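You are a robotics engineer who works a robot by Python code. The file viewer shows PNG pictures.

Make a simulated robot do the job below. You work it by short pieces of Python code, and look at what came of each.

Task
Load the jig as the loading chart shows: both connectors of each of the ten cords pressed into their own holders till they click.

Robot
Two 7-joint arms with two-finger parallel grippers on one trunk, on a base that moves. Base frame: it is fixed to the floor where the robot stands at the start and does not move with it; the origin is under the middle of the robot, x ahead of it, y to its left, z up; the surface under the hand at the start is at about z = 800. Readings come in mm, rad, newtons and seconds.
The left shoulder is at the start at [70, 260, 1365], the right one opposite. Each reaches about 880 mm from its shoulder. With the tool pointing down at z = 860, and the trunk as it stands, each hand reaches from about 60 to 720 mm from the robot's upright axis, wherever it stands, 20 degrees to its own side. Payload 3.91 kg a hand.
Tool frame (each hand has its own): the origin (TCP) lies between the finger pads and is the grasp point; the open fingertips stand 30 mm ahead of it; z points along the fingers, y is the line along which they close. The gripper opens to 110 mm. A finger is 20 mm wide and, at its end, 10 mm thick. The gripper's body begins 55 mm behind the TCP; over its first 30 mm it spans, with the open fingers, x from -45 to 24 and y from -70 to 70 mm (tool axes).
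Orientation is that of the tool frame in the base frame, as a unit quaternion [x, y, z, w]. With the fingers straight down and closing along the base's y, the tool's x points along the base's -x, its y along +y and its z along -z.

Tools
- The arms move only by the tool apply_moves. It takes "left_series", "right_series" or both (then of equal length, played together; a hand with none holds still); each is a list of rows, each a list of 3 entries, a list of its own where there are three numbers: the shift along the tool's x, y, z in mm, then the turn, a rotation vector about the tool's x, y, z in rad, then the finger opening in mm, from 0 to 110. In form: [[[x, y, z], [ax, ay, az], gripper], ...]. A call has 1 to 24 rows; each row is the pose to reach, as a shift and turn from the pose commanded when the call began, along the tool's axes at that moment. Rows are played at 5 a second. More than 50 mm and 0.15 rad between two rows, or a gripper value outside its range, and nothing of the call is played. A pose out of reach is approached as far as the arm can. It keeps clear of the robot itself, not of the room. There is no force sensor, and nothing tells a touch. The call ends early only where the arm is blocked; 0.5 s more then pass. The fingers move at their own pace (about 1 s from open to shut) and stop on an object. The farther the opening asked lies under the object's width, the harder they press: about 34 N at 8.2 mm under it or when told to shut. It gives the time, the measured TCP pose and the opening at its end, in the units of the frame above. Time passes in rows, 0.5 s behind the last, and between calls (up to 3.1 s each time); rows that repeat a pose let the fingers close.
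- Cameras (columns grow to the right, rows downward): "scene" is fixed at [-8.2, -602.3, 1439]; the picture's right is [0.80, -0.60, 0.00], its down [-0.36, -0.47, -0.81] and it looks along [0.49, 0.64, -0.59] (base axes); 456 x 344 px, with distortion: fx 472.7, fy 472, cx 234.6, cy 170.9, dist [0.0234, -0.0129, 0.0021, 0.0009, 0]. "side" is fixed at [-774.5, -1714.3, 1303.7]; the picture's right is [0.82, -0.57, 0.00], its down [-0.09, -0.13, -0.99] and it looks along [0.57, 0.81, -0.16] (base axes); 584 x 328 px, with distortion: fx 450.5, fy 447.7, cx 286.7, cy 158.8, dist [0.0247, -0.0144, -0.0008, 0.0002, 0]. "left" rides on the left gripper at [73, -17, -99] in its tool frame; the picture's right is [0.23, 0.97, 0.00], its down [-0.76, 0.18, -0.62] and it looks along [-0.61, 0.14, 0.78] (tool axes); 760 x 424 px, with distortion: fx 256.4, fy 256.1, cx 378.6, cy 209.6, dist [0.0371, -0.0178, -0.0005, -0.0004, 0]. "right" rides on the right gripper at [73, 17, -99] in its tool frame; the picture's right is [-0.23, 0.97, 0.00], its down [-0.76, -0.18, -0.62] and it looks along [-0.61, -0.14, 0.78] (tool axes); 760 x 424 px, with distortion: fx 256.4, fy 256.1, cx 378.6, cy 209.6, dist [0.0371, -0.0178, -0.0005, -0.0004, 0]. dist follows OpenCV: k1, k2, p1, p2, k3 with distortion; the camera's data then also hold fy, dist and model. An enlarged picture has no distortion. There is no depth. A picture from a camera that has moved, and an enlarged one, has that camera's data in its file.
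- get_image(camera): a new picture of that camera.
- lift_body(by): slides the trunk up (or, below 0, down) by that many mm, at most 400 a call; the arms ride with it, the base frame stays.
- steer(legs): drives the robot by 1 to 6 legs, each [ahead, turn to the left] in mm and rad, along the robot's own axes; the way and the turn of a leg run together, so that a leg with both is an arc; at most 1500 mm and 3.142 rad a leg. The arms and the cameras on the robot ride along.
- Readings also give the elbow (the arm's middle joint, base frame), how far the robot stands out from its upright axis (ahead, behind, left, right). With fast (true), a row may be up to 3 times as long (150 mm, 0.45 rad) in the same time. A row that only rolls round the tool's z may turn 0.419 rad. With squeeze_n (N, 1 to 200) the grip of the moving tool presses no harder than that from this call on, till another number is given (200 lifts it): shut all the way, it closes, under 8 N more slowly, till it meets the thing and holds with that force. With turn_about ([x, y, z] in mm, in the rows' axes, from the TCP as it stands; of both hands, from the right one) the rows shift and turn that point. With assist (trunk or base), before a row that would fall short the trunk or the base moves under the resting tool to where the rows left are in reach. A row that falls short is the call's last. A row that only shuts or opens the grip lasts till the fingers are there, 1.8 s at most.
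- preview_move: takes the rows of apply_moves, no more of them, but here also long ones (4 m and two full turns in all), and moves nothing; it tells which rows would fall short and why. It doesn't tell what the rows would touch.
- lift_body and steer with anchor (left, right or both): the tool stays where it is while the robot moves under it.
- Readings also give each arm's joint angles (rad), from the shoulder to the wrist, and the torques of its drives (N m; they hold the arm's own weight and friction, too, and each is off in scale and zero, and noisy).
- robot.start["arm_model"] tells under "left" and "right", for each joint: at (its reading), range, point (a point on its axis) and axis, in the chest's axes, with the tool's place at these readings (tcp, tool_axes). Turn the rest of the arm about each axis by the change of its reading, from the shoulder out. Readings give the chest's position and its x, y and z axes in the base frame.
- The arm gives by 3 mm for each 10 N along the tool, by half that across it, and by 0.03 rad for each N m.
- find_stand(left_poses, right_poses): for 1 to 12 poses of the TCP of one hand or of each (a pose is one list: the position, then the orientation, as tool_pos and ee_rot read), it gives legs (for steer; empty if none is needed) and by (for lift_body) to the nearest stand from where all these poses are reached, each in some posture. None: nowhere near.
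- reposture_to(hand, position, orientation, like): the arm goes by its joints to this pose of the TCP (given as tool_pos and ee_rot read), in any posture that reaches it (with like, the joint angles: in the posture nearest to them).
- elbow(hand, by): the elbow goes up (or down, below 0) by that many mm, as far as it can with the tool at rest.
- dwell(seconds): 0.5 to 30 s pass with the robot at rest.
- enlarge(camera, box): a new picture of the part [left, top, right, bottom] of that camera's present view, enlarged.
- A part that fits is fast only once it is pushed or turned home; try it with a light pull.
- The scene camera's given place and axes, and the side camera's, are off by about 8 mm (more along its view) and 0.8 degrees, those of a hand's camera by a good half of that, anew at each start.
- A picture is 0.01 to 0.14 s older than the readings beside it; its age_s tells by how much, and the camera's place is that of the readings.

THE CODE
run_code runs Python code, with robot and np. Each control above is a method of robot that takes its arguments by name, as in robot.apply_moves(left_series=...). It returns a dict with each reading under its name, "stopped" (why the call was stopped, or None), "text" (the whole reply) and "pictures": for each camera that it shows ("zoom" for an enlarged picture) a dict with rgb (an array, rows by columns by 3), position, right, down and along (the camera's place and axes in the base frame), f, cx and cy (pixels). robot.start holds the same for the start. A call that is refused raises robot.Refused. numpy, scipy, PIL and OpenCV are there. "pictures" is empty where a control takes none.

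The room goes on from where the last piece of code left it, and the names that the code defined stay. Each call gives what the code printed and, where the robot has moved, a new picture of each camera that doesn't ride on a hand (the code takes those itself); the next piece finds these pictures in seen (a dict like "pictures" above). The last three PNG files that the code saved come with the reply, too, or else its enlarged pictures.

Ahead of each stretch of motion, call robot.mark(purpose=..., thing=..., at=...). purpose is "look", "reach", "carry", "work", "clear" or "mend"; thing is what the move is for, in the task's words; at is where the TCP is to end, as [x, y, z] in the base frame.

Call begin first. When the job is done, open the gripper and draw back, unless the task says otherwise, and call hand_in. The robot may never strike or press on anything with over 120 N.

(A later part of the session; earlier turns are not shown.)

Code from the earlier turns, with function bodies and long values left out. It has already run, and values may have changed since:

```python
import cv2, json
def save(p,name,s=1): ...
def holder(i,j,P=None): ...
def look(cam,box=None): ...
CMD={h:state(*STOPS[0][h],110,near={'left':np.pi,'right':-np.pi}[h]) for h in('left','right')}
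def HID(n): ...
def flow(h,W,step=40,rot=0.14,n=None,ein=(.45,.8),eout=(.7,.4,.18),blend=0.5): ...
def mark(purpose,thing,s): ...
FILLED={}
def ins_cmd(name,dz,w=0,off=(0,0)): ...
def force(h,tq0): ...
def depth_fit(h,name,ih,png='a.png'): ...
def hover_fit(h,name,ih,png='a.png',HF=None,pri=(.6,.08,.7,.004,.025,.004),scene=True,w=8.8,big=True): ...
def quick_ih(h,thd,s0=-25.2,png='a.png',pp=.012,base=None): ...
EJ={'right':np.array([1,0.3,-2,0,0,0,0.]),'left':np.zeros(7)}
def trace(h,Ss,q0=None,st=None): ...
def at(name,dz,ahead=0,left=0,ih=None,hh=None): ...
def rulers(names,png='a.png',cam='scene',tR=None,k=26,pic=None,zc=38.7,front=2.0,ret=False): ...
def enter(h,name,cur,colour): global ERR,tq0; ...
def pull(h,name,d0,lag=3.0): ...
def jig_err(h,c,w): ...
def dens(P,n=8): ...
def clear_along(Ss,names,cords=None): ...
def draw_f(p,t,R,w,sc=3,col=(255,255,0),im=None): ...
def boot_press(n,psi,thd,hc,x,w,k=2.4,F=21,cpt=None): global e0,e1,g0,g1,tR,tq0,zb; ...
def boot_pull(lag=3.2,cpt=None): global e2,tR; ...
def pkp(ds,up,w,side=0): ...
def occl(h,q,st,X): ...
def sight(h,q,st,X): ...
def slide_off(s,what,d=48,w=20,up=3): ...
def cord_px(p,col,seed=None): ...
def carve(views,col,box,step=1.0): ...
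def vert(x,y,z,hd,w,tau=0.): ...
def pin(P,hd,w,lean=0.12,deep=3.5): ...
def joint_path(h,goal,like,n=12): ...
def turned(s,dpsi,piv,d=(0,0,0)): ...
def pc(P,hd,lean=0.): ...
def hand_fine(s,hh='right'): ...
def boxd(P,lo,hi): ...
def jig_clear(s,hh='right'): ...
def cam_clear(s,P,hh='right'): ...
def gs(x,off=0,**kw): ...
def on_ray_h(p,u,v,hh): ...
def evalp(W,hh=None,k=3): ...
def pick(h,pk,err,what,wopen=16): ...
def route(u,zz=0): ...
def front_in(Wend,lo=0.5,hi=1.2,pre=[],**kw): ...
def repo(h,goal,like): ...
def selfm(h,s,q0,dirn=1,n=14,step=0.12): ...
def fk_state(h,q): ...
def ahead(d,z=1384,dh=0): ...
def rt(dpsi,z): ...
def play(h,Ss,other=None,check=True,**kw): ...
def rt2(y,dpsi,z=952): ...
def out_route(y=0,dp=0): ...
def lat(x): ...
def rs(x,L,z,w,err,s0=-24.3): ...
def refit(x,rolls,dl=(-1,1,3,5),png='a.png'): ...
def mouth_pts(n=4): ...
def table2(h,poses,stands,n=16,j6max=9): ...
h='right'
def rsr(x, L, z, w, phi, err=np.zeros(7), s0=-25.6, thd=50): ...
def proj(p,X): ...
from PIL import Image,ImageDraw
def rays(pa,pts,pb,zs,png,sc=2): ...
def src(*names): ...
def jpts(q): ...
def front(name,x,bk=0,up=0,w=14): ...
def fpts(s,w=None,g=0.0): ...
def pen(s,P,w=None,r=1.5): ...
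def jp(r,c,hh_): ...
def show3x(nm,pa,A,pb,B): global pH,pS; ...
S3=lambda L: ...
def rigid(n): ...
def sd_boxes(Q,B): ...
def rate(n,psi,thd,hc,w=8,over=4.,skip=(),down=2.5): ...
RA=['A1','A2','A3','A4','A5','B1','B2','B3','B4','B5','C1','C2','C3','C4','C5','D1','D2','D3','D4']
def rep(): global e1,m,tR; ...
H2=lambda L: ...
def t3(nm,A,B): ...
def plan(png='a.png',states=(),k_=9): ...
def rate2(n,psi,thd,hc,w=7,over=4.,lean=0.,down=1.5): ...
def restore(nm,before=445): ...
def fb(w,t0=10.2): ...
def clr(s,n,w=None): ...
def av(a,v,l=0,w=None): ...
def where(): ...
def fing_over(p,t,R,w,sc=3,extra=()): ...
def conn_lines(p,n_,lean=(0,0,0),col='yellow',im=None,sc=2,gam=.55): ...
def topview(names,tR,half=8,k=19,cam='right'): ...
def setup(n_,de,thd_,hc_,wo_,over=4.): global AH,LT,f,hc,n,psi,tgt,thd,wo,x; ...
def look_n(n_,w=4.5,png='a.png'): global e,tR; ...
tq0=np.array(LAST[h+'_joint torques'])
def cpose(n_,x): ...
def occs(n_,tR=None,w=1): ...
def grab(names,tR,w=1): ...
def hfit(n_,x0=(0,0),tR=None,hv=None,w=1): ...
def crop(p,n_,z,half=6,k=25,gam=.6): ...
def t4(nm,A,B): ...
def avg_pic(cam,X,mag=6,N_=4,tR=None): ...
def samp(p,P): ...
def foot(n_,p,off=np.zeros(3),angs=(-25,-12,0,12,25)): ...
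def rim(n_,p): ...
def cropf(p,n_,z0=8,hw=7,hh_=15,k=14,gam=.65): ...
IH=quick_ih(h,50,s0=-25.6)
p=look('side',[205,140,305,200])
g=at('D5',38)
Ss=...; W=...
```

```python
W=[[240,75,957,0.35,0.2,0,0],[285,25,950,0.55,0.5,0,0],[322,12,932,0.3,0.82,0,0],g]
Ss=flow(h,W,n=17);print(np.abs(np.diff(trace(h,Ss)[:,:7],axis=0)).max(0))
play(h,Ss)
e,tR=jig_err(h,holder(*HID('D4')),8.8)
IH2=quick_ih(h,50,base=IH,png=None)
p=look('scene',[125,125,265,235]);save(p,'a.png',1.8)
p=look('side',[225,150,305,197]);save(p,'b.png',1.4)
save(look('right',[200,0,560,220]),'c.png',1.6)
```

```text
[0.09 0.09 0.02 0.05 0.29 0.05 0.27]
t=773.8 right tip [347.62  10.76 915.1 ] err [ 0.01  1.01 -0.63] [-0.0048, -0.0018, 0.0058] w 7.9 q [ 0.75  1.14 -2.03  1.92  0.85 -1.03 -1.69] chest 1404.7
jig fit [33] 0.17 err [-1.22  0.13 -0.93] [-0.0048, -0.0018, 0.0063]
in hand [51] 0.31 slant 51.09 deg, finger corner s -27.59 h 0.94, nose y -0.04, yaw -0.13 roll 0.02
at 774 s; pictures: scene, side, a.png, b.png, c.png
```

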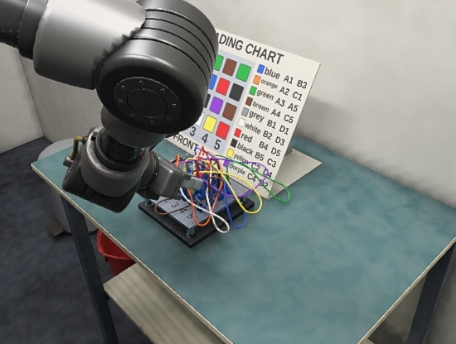

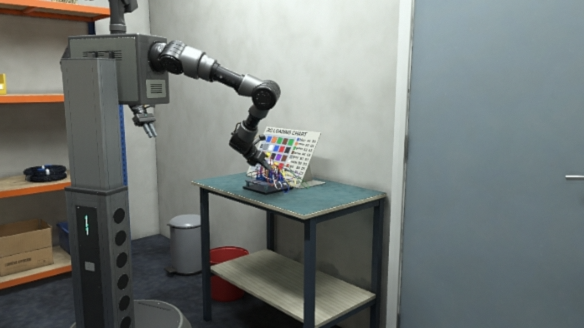

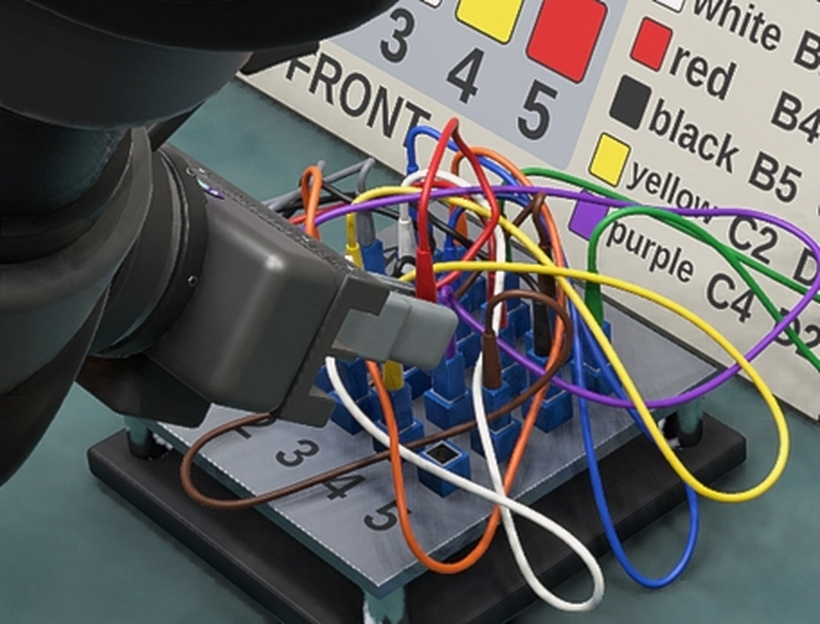

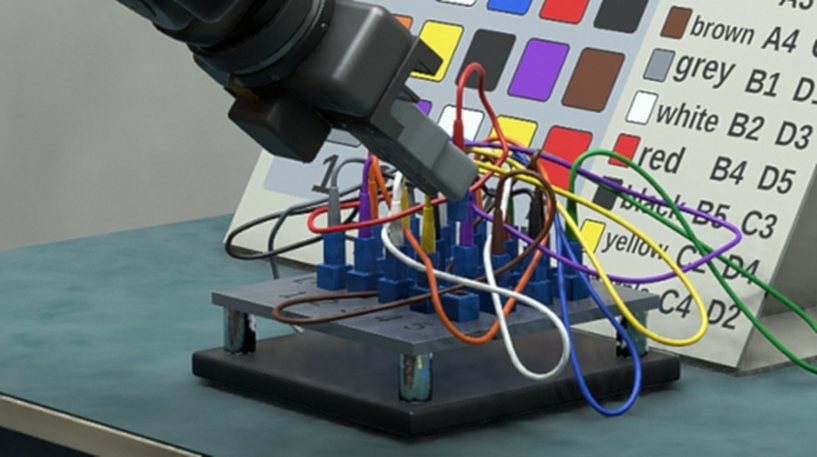

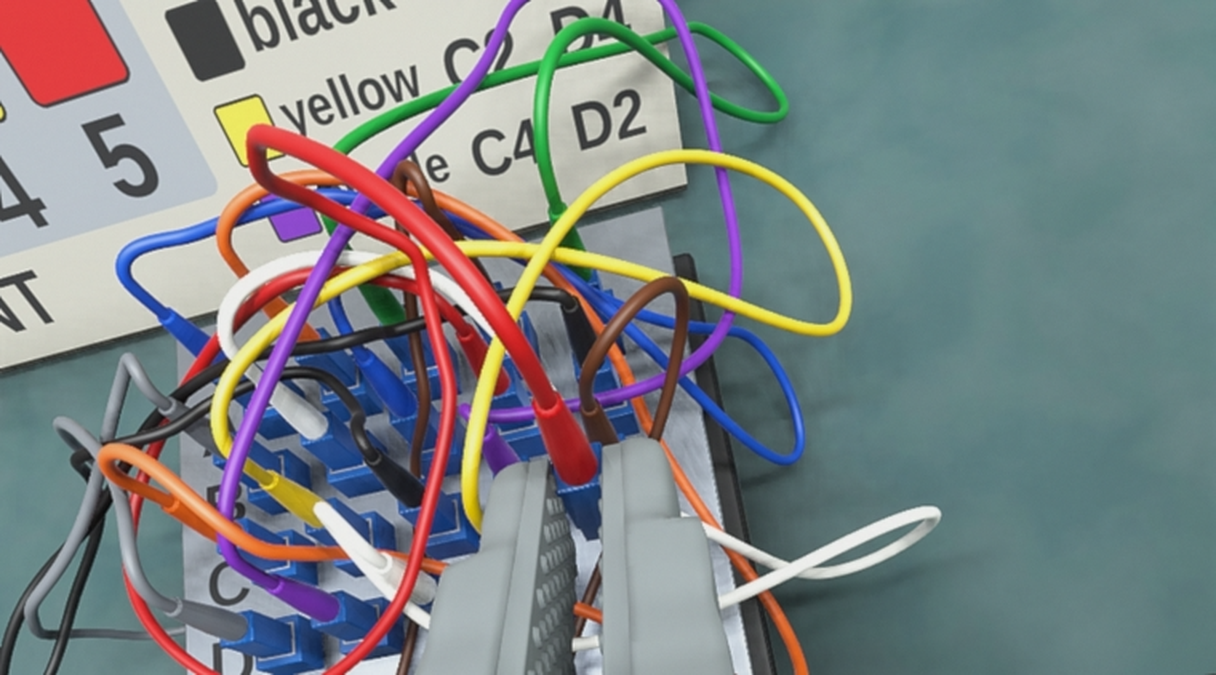

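```python
IH=IH2;EJ[h]=e
g=at('D5',6);print(np.round(g,2))
mark('carry','red connector',g)
play(h,[CMD[h]+(g-CMD[h])*u for u in(.25,.6,.88,1)])
IH,cur=hover_fit(h,'D5',IH)
p=look('scene',[150,150,250,225]);save(p,'c.png',1.8)
```

```text
[348.49   9.32 885.35   0.13   0.89  -0.     0.  ]
t=774.9 right tip [348.64   9.46 884.13] err [ 0.15  0.14 -1.22] [-0.0051, -0.0053, -0.0015] w 7.9 q [ 0.71  1.09 -2.02  1.82  0.84 -1.   -1.64] chest 1404.7
tool corr [-0.6  -0.56  1.19] [-0.0003, -0.0011, -0.0002] [38, 19] 0.25
in hand d [ 0.2  -0.12 -0.09] [-0.001, -0.006, -0.003] depth -0.09 [53, 84, 57] 0.41 slant 51.41 deg, finger corner s -27.81 h 1.07, nose y -0.22, yaw -0.29 roll 0.10
NOSE from D5 ahead 0.55 left -0.53 up 6.77 | tilt about ahead 0.001 left 0.010 up -0.004
at 775 s; pictures: scene, side, a.png, b.png, c.png
```

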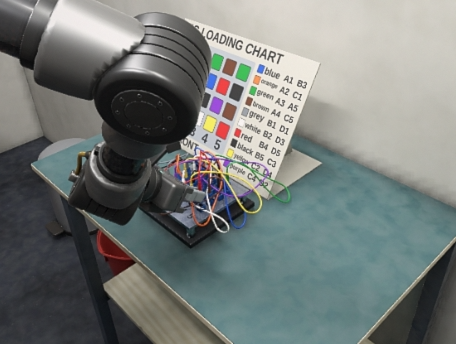

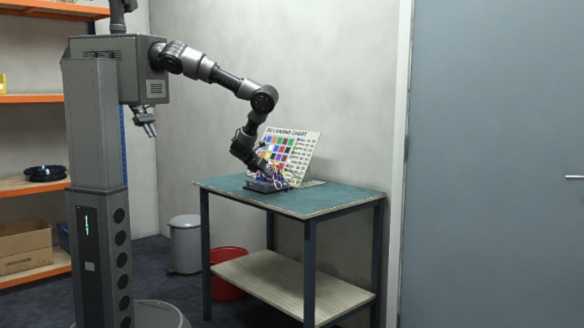

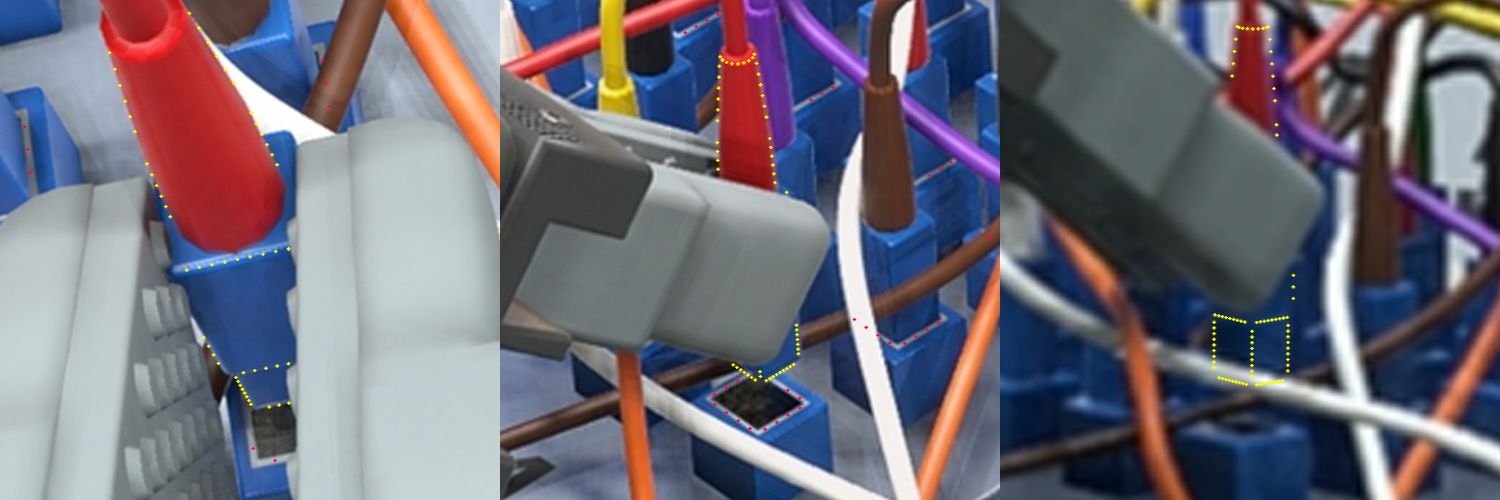

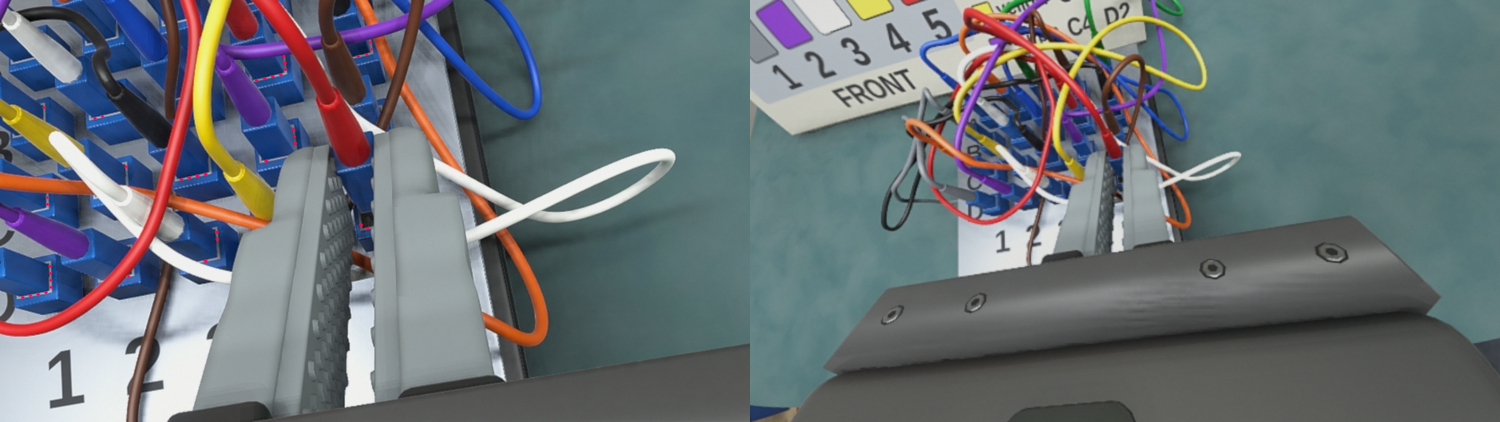

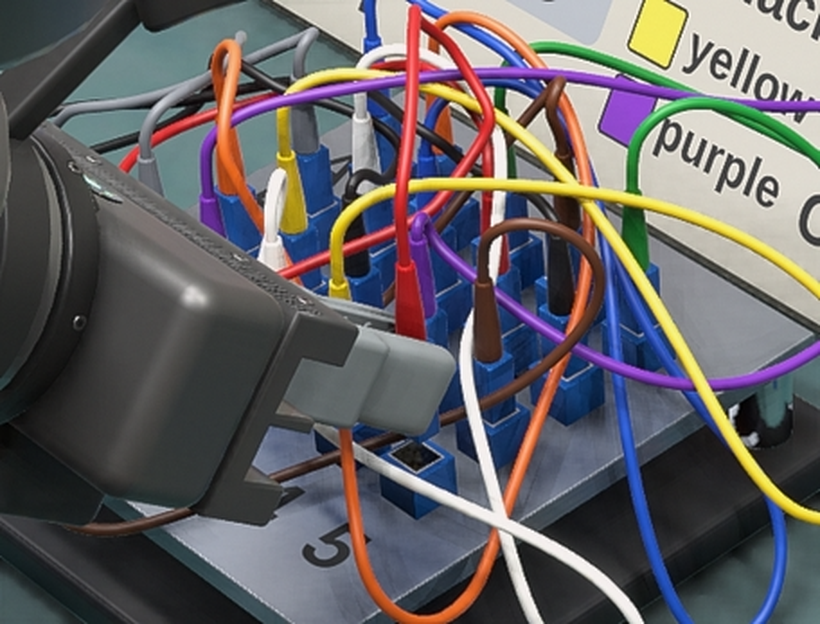

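```python
ok=enter(h,'D5',cur,'red');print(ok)
src('rulers');src('depth_fit')
```

```text
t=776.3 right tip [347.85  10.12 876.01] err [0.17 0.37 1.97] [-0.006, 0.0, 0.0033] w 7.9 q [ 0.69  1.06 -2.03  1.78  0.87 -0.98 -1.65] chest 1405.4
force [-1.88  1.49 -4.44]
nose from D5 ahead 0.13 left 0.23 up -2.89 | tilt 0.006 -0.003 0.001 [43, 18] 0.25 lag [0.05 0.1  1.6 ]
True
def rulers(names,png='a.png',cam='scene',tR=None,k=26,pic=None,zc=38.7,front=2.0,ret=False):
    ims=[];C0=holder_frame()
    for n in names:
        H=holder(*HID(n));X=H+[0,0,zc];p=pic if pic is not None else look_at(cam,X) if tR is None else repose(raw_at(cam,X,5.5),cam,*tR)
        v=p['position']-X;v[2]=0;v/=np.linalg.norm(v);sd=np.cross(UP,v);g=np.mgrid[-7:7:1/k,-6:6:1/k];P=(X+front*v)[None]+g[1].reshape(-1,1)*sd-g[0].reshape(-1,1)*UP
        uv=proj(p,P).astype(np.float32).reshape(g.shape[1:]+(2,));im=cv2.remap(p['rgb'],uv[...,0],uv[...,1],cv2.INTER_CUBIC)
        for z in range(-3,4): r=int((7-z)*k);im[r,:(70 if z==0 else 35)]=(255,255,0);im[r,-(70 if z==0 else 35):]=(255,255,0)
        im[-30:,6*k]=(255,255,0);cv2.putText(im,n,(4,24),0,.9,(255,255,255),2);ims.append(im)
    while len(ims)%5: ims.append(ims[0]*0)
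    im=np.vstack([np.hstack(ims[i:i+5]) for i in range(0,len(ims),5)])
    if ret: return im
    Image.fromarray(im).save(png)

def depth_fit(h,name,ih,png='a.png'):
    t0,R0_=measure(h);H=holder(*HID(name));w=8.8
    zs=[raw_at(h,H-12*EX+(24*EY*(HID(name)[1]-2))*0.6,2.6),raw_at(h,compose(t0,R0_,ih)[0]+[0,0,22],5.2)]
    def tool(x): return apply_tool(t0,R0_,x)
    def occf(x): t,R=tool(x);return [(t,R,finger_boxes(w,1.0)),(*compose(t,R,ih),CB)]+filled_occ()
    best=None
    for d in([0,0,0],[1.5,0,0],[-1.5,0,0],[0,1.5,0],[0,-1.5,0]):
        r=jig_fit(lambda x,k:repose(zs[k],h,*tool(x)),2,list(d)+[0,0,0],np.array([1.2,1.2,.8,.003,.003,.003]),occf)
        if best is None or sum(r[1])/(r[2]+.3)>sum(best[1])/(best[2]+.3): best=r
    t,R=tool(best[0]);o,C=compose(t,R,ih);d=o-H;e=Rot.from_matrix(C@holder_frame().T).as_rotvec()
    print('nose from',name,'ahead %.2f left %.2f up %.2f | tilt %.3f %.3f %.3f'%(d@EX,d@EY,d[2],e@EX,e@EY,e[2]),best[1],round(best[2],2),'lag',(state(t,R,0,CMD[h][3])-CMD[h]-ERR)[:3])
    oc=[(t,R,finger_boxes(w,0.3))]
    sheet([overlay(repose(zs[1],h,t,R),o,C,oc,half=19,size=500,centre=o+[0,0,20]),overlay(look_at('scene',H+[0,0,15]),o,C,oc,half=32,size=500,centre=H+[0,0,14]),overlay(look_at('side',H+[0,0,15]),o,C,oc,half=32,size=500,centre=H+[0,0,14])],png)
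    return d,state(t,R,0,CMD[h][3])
at 776 s; pictures: scene, side, b.png
```

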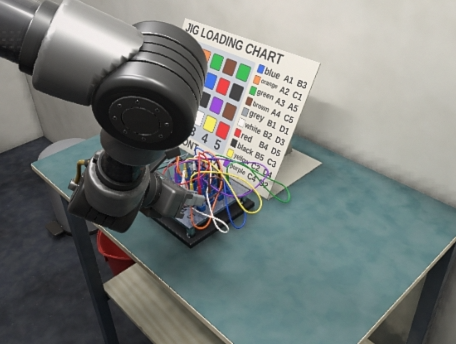

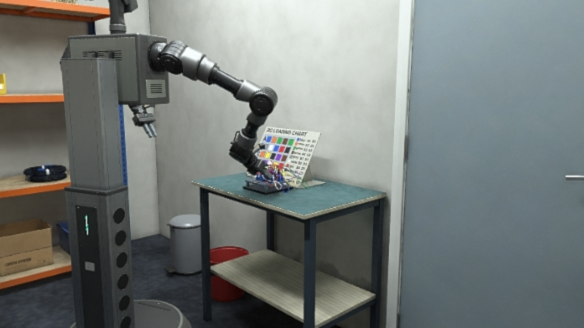

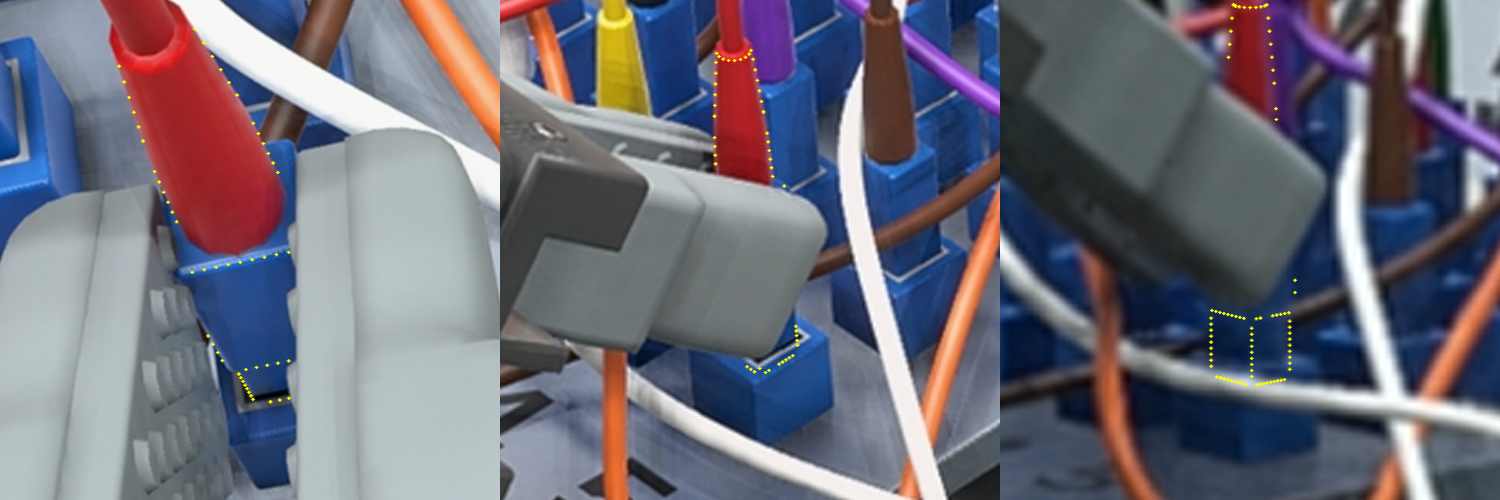

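```python
RL=[]
def rl(tag):
    im=rulers(['D5','C5','D4','C4','B5'],ret=True);im=im.copy();cv2.putText(im,tag,(80,24),0,.8,(255,255,255),2);RL.append(im);Image.fromarray(np.vstack(RL[-3:])).save('b.png')
play(h,[ins_cmd('D5',z) for z in(-8.5,-12,-14.5)],check=False);print('force',force(h,tq0));dA=depth_fit(h,'D5',IH,'c.png')[0];rl('-14.5')
```

```text
t=777.2 right tip [347.73   8.9  868.32] err [ 0.05 -0.85  4.28] [-0.0064, 0.0083, 0.0059] w 7.9 q [ 0.67  1.04 -2.02  1.74  0.89 -0.97 -1.64] chest 1404.3
force [ -0.57   2.42 -12.06]
nose from D5 ahead 0.22 left 0.24 up -10.22 | tilt 0.008 -0.013 -0.001 [45, 19] 0.19 lag [-0.04  0.08  4.23]
at 777 s; pictures: scene, side, c.png, b.png
```

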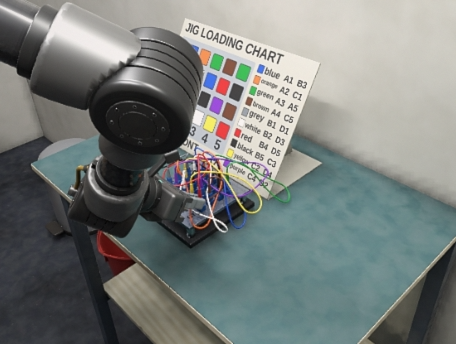

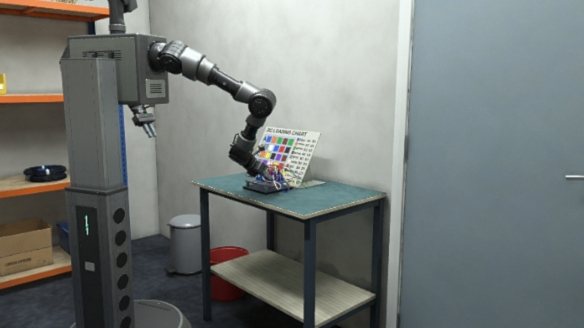

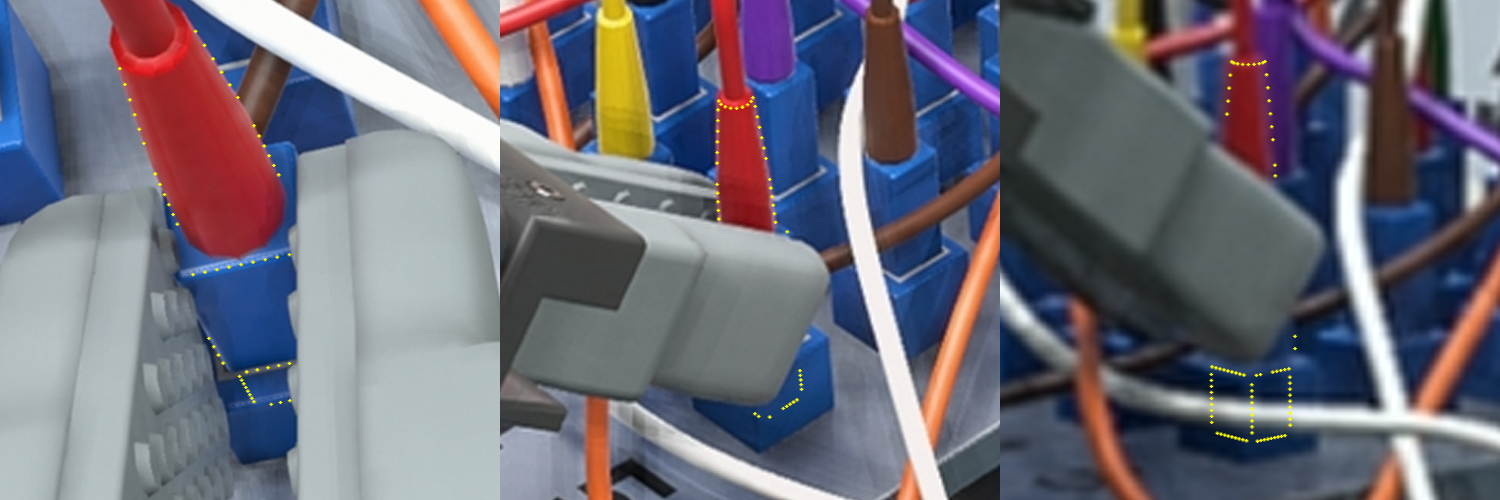

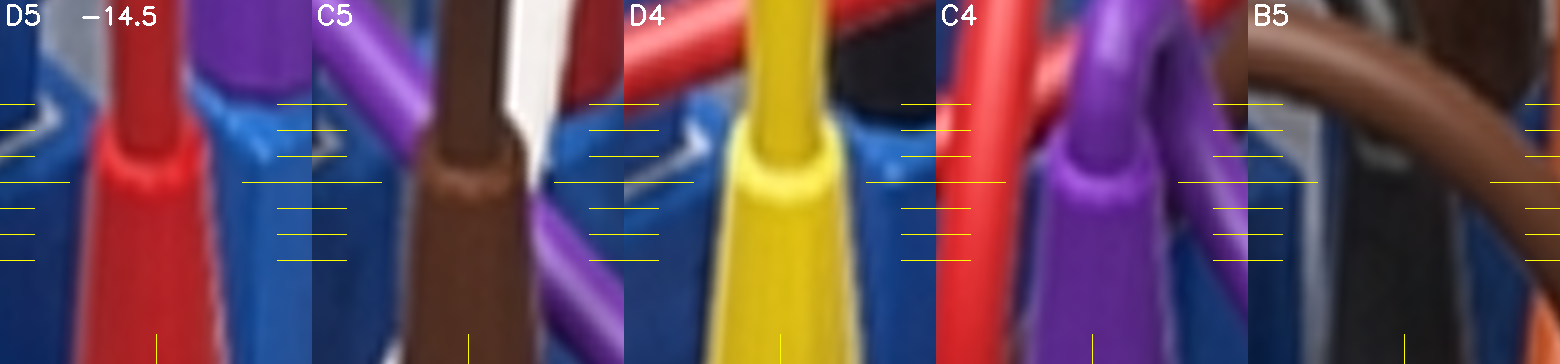

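```python
play(h,[ins_cmd('D5',z) for z in(-17.5,-20.8,-20.8)],check=False);print('force',force(h,tq0));d0=depth_fit(h,'D5',IH,'c.png')[0];rl('-20.8')
d1=pull(h,'D5',d0,3.4);rl('pull')
```

```text
t=778.2 right tip [348.05   9.55 866.67] err [ 0.38 -0.21  8.92] [-0.0095, 0.0196, 0.0054] w 8.0 q [ 0.66  1.03 -2.03  1.73  0.9  -0.97 -1.64] chest 1404.7
force [ -0.4    2.5  -20.21]
nose from D5 ahead 0.75 left 0.35 up -12.38 | tilt 0.007 -0.023 -0.004 [46, 17] 0.23 lag [0.25 0.25 8.33]
t=779.4 right tip [348.28  11.46 865.68] err [ 0.6   1.71 -3.88] [0.0006, -0.0127, 0.0071] w 8.0 q [ 0.68  1.06 -2.01  1.76  0.84 -0.97 -1.62] chest 1404.6
force [-0.12 -1.79  6.68]
nose from D5 ahead 0.47 left 0.34 up -12.40 | tilt 0.009 0.008 0.006 [46, 17] 0.22 lag [ 0.61  0.22 -3.39]
rise -0.01
at 779 s; pictures: scene, side, c.png, a.png, b.png
```

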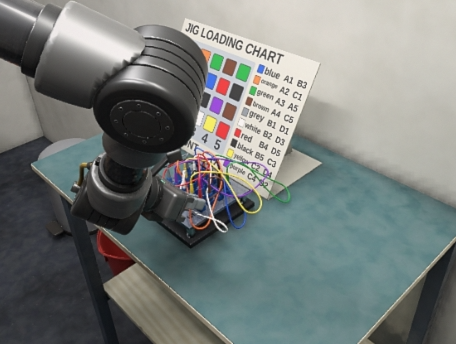

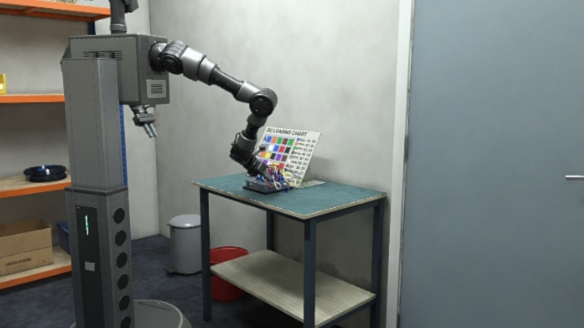

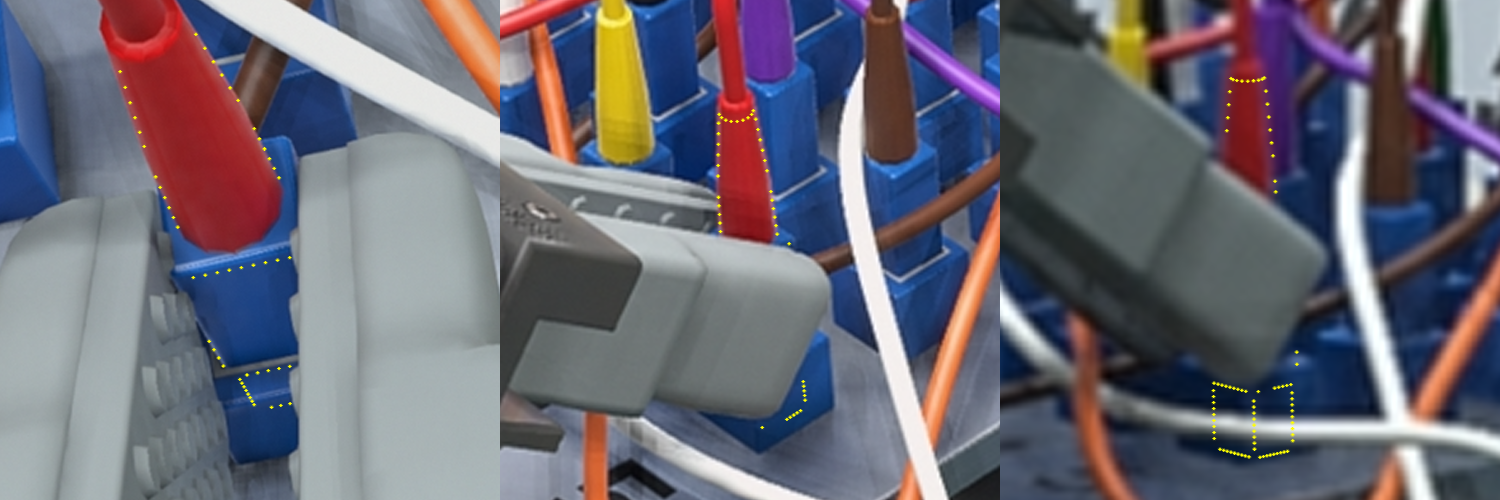

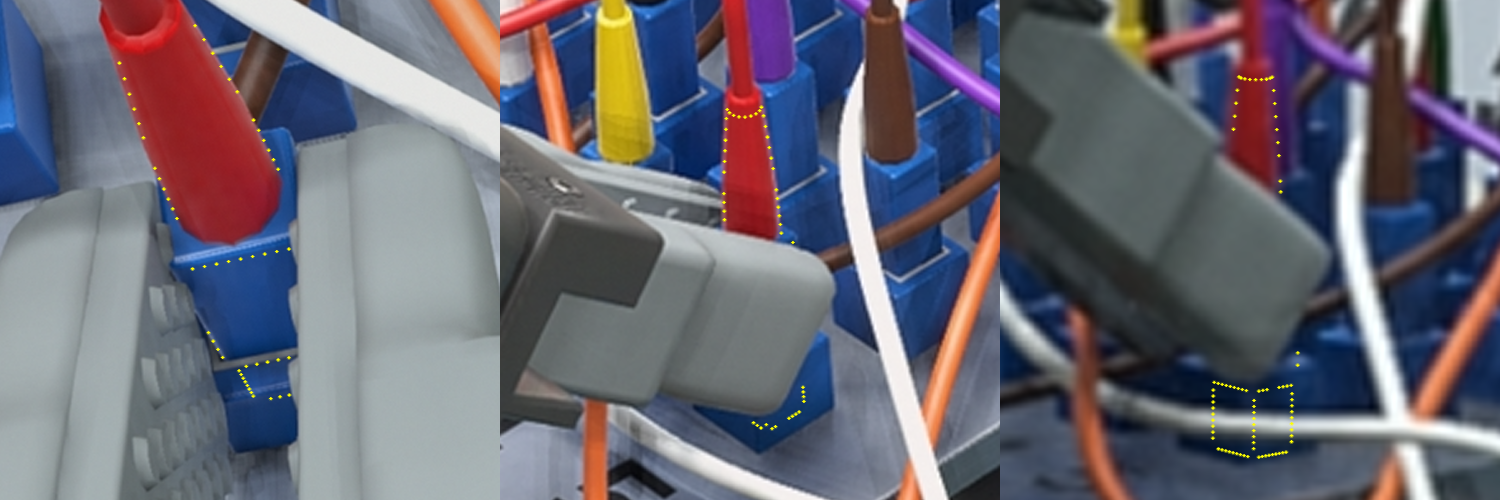

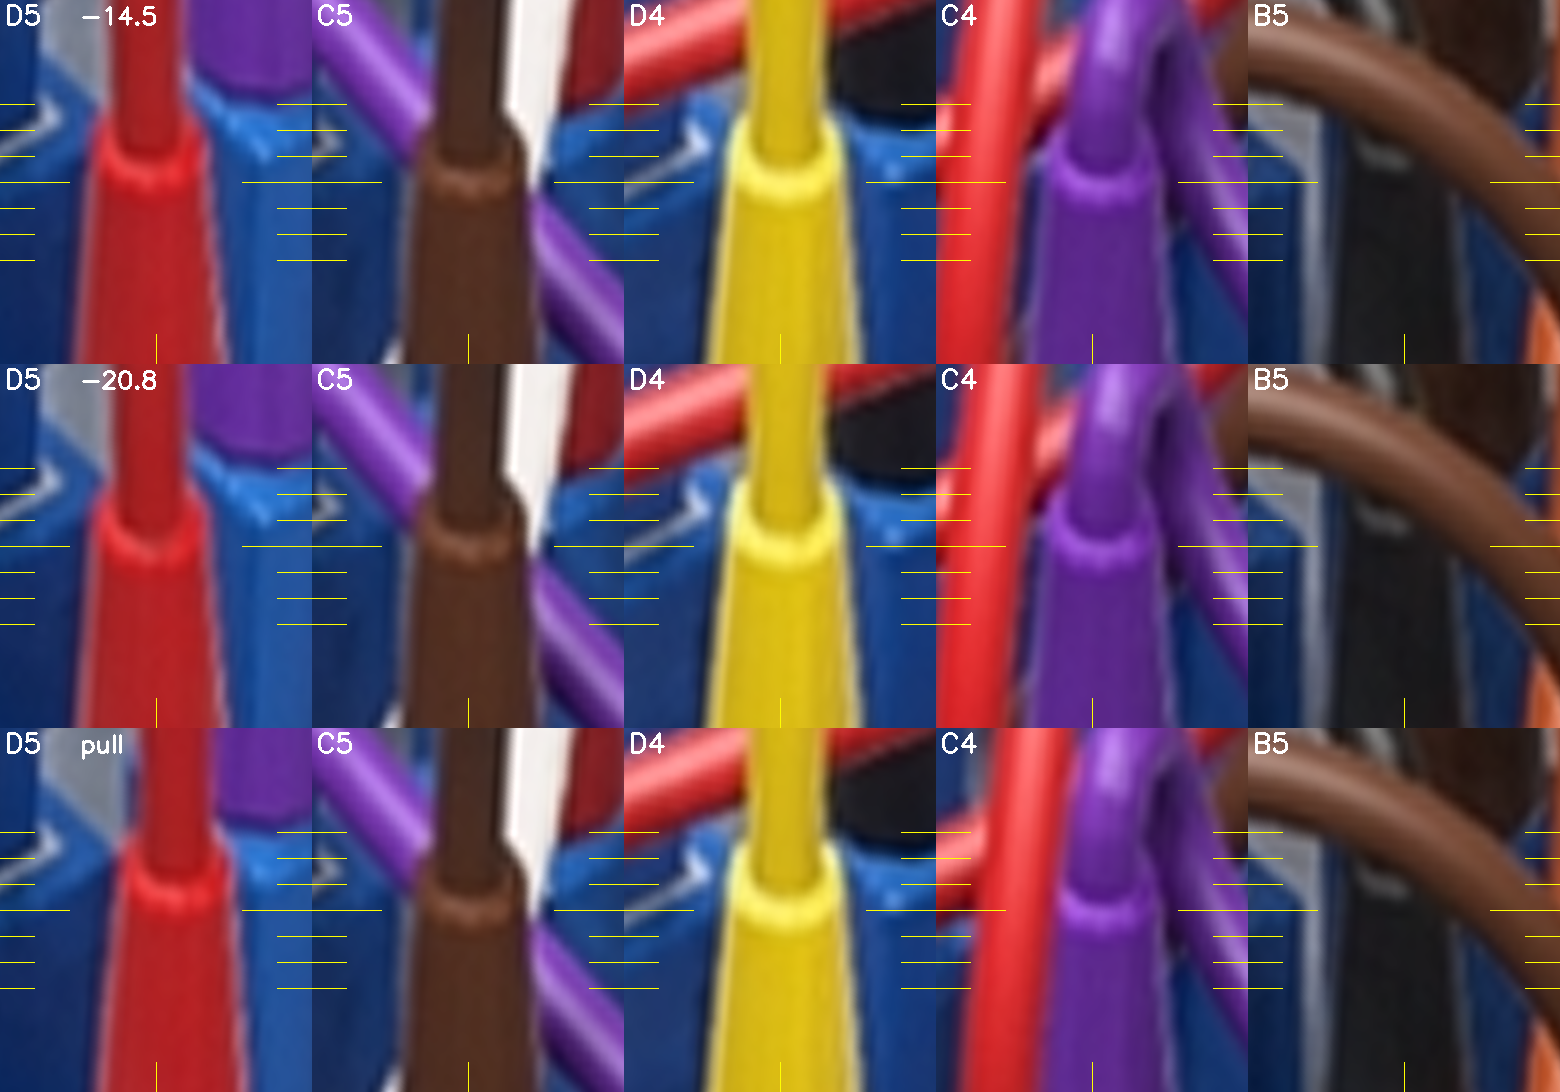

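```python
play(h,[ins_cmd('D5',d0[2]+4.4)],check=False);print('force',force(h,tq0));d2=depth_fit(h,'D5',IH,'c.png')[0];rl('pull2');print('rise',d2[2]-d0[2])
```

```text
t=779.7 right tip [348.99  10.3  867.06] err [ 1.31  0.55 -3.5 ] [0.0006, -0.0148, 0.007] w 8.0 q [ 0.68  1.06 -2.01  1.76  0.83 -0.97 -1.61] chest 1404.7
force [ 0.1  -1.85 12.32]
nose from D5 ahead 0.42 left 0.26 up -12.16 | tilt 0.009 0.009 0.006 [47, 16] 0.17 lag [ 0.59  0.15 -4.15]
rise 0.22045898177111667
at 780 s; pictures: scene, side, c.png, b.png
```

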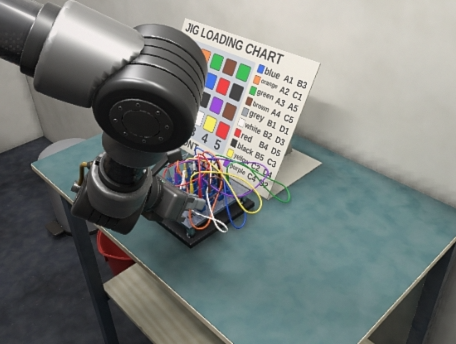

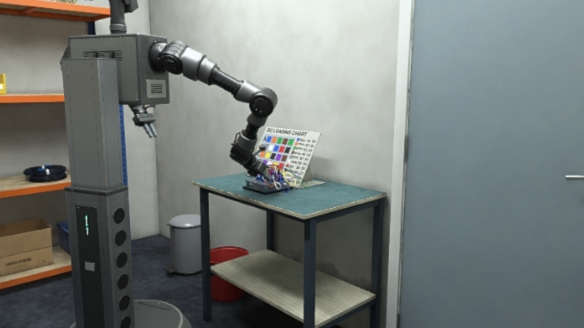

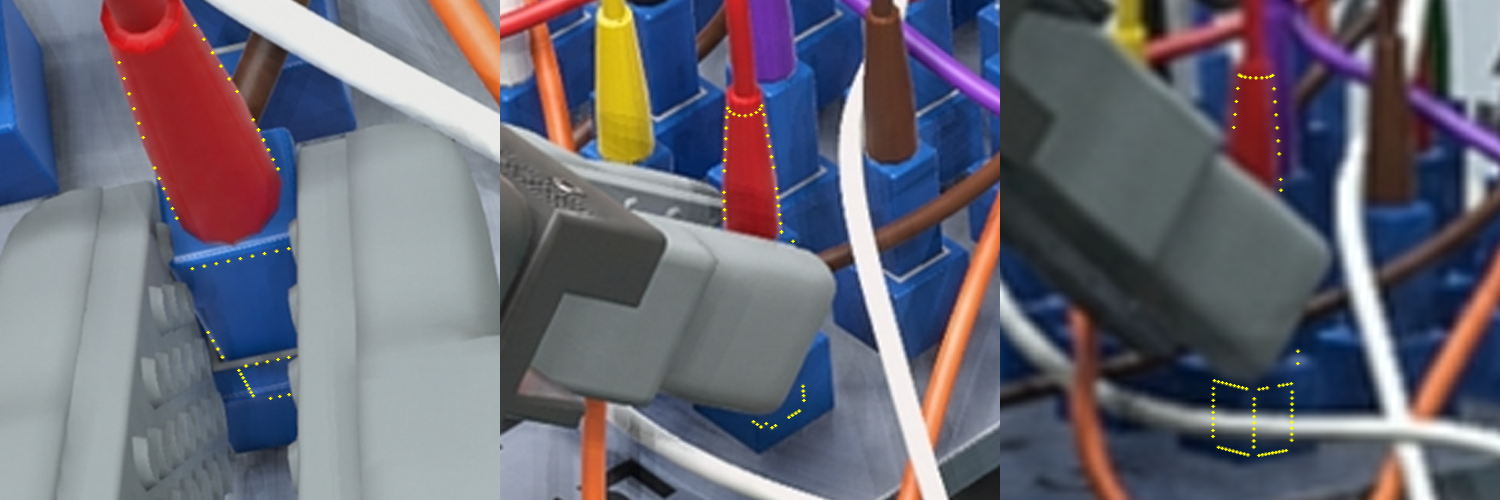

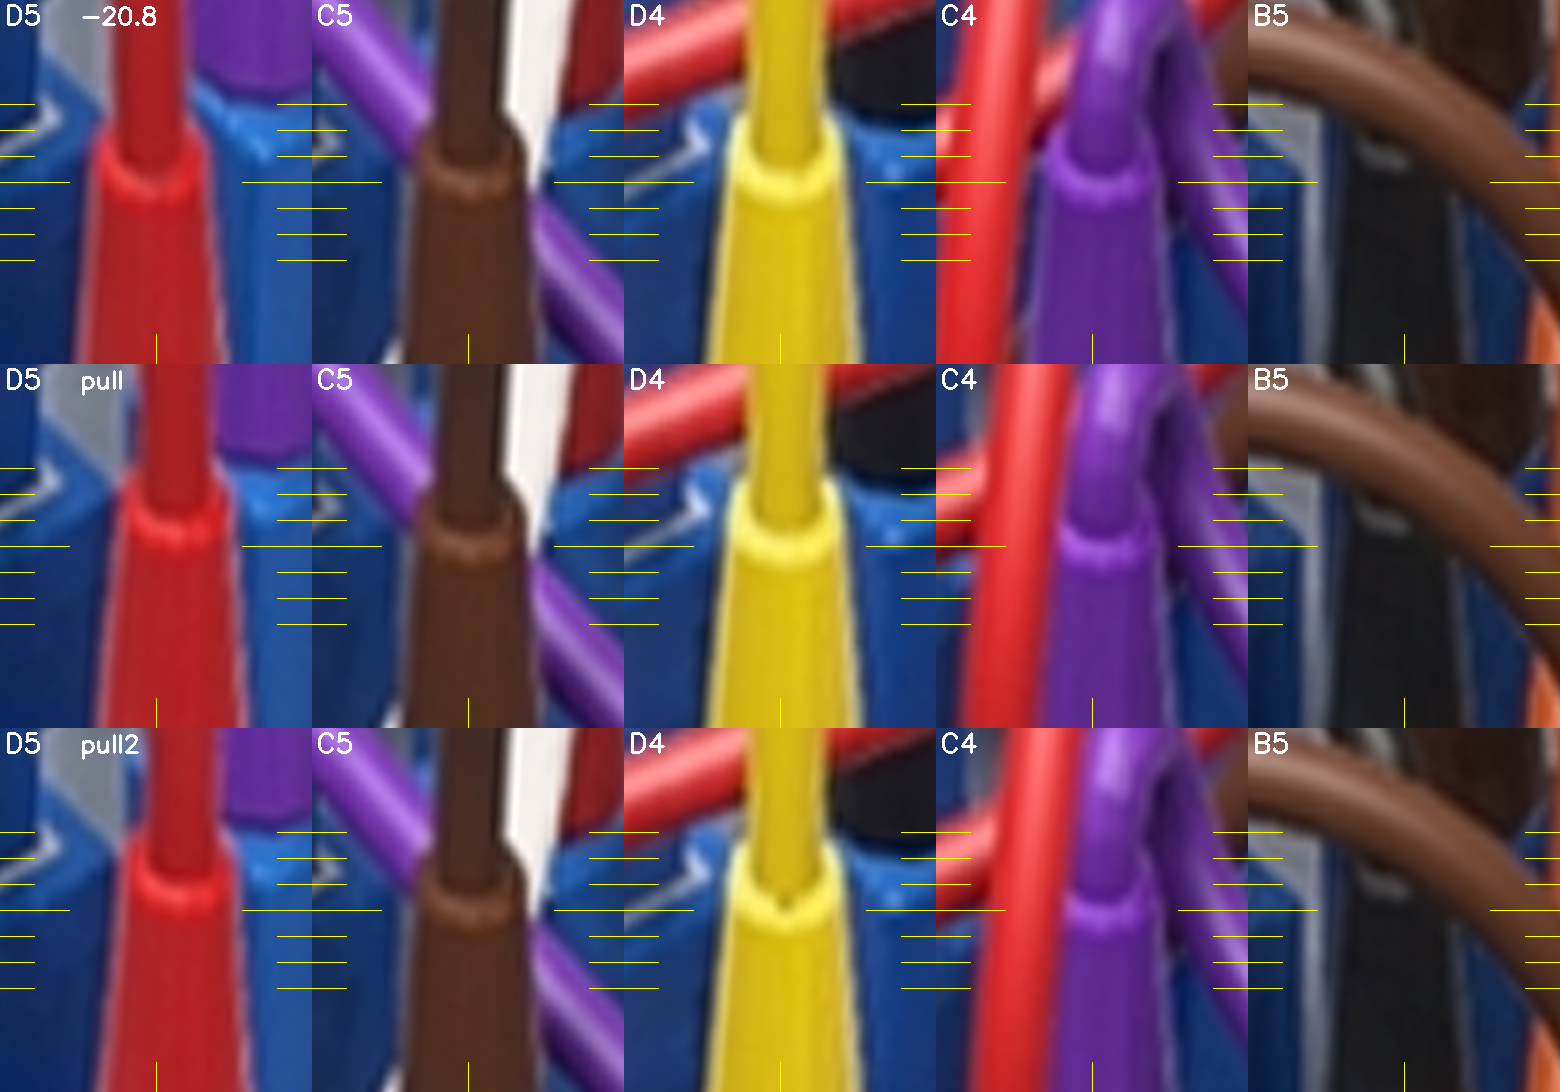

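```python
FILLED['D5']='red'
slide_off(ins_cmd('D5',d0[2]+0.3),'red connector',d=44,w=0,up=4)
RA=RA+['D5'] if 'D5' not in RA else RA
print(RA)
rulers(sorted(RA),'a.png')
p=look('scene',[140,135,270,235]);save(p,'b.png',2.2)
save(look('right',[200,0,560,220]),'c.png',1.8)
```

```text
t=780.8 right tip [349.19  10.94 867.96] err [1.51 1.18 1.5 ] [-0.0076, -0.0028, -0.0022] w 8.6 q [ 0.67  1.05 -2.01  1.75  0.86 -0.98 -1.63] chest 1405.1
t=782.8 right tip [313.98   5.58 898.01] err [0.51 0.33 0.24] [-0.0016, -0.0061, 0.005] w 0.0 q [ 0.65  1.07 -2.08  1.92  1.17 -1.02 -1.9 ] chest 1404.8
['A1', 'A2', 'A3', 'A4', 'A5', 'B1', 'B2', 'B3', 'B4', 'B5', 'C1', 'C2', 'C3', 'C4', 'C5', 'D1', 'D2', 'D3', 'D4', 'D5']
at 783 s; pictures: scene, side, a.png, b.png, c.png
```

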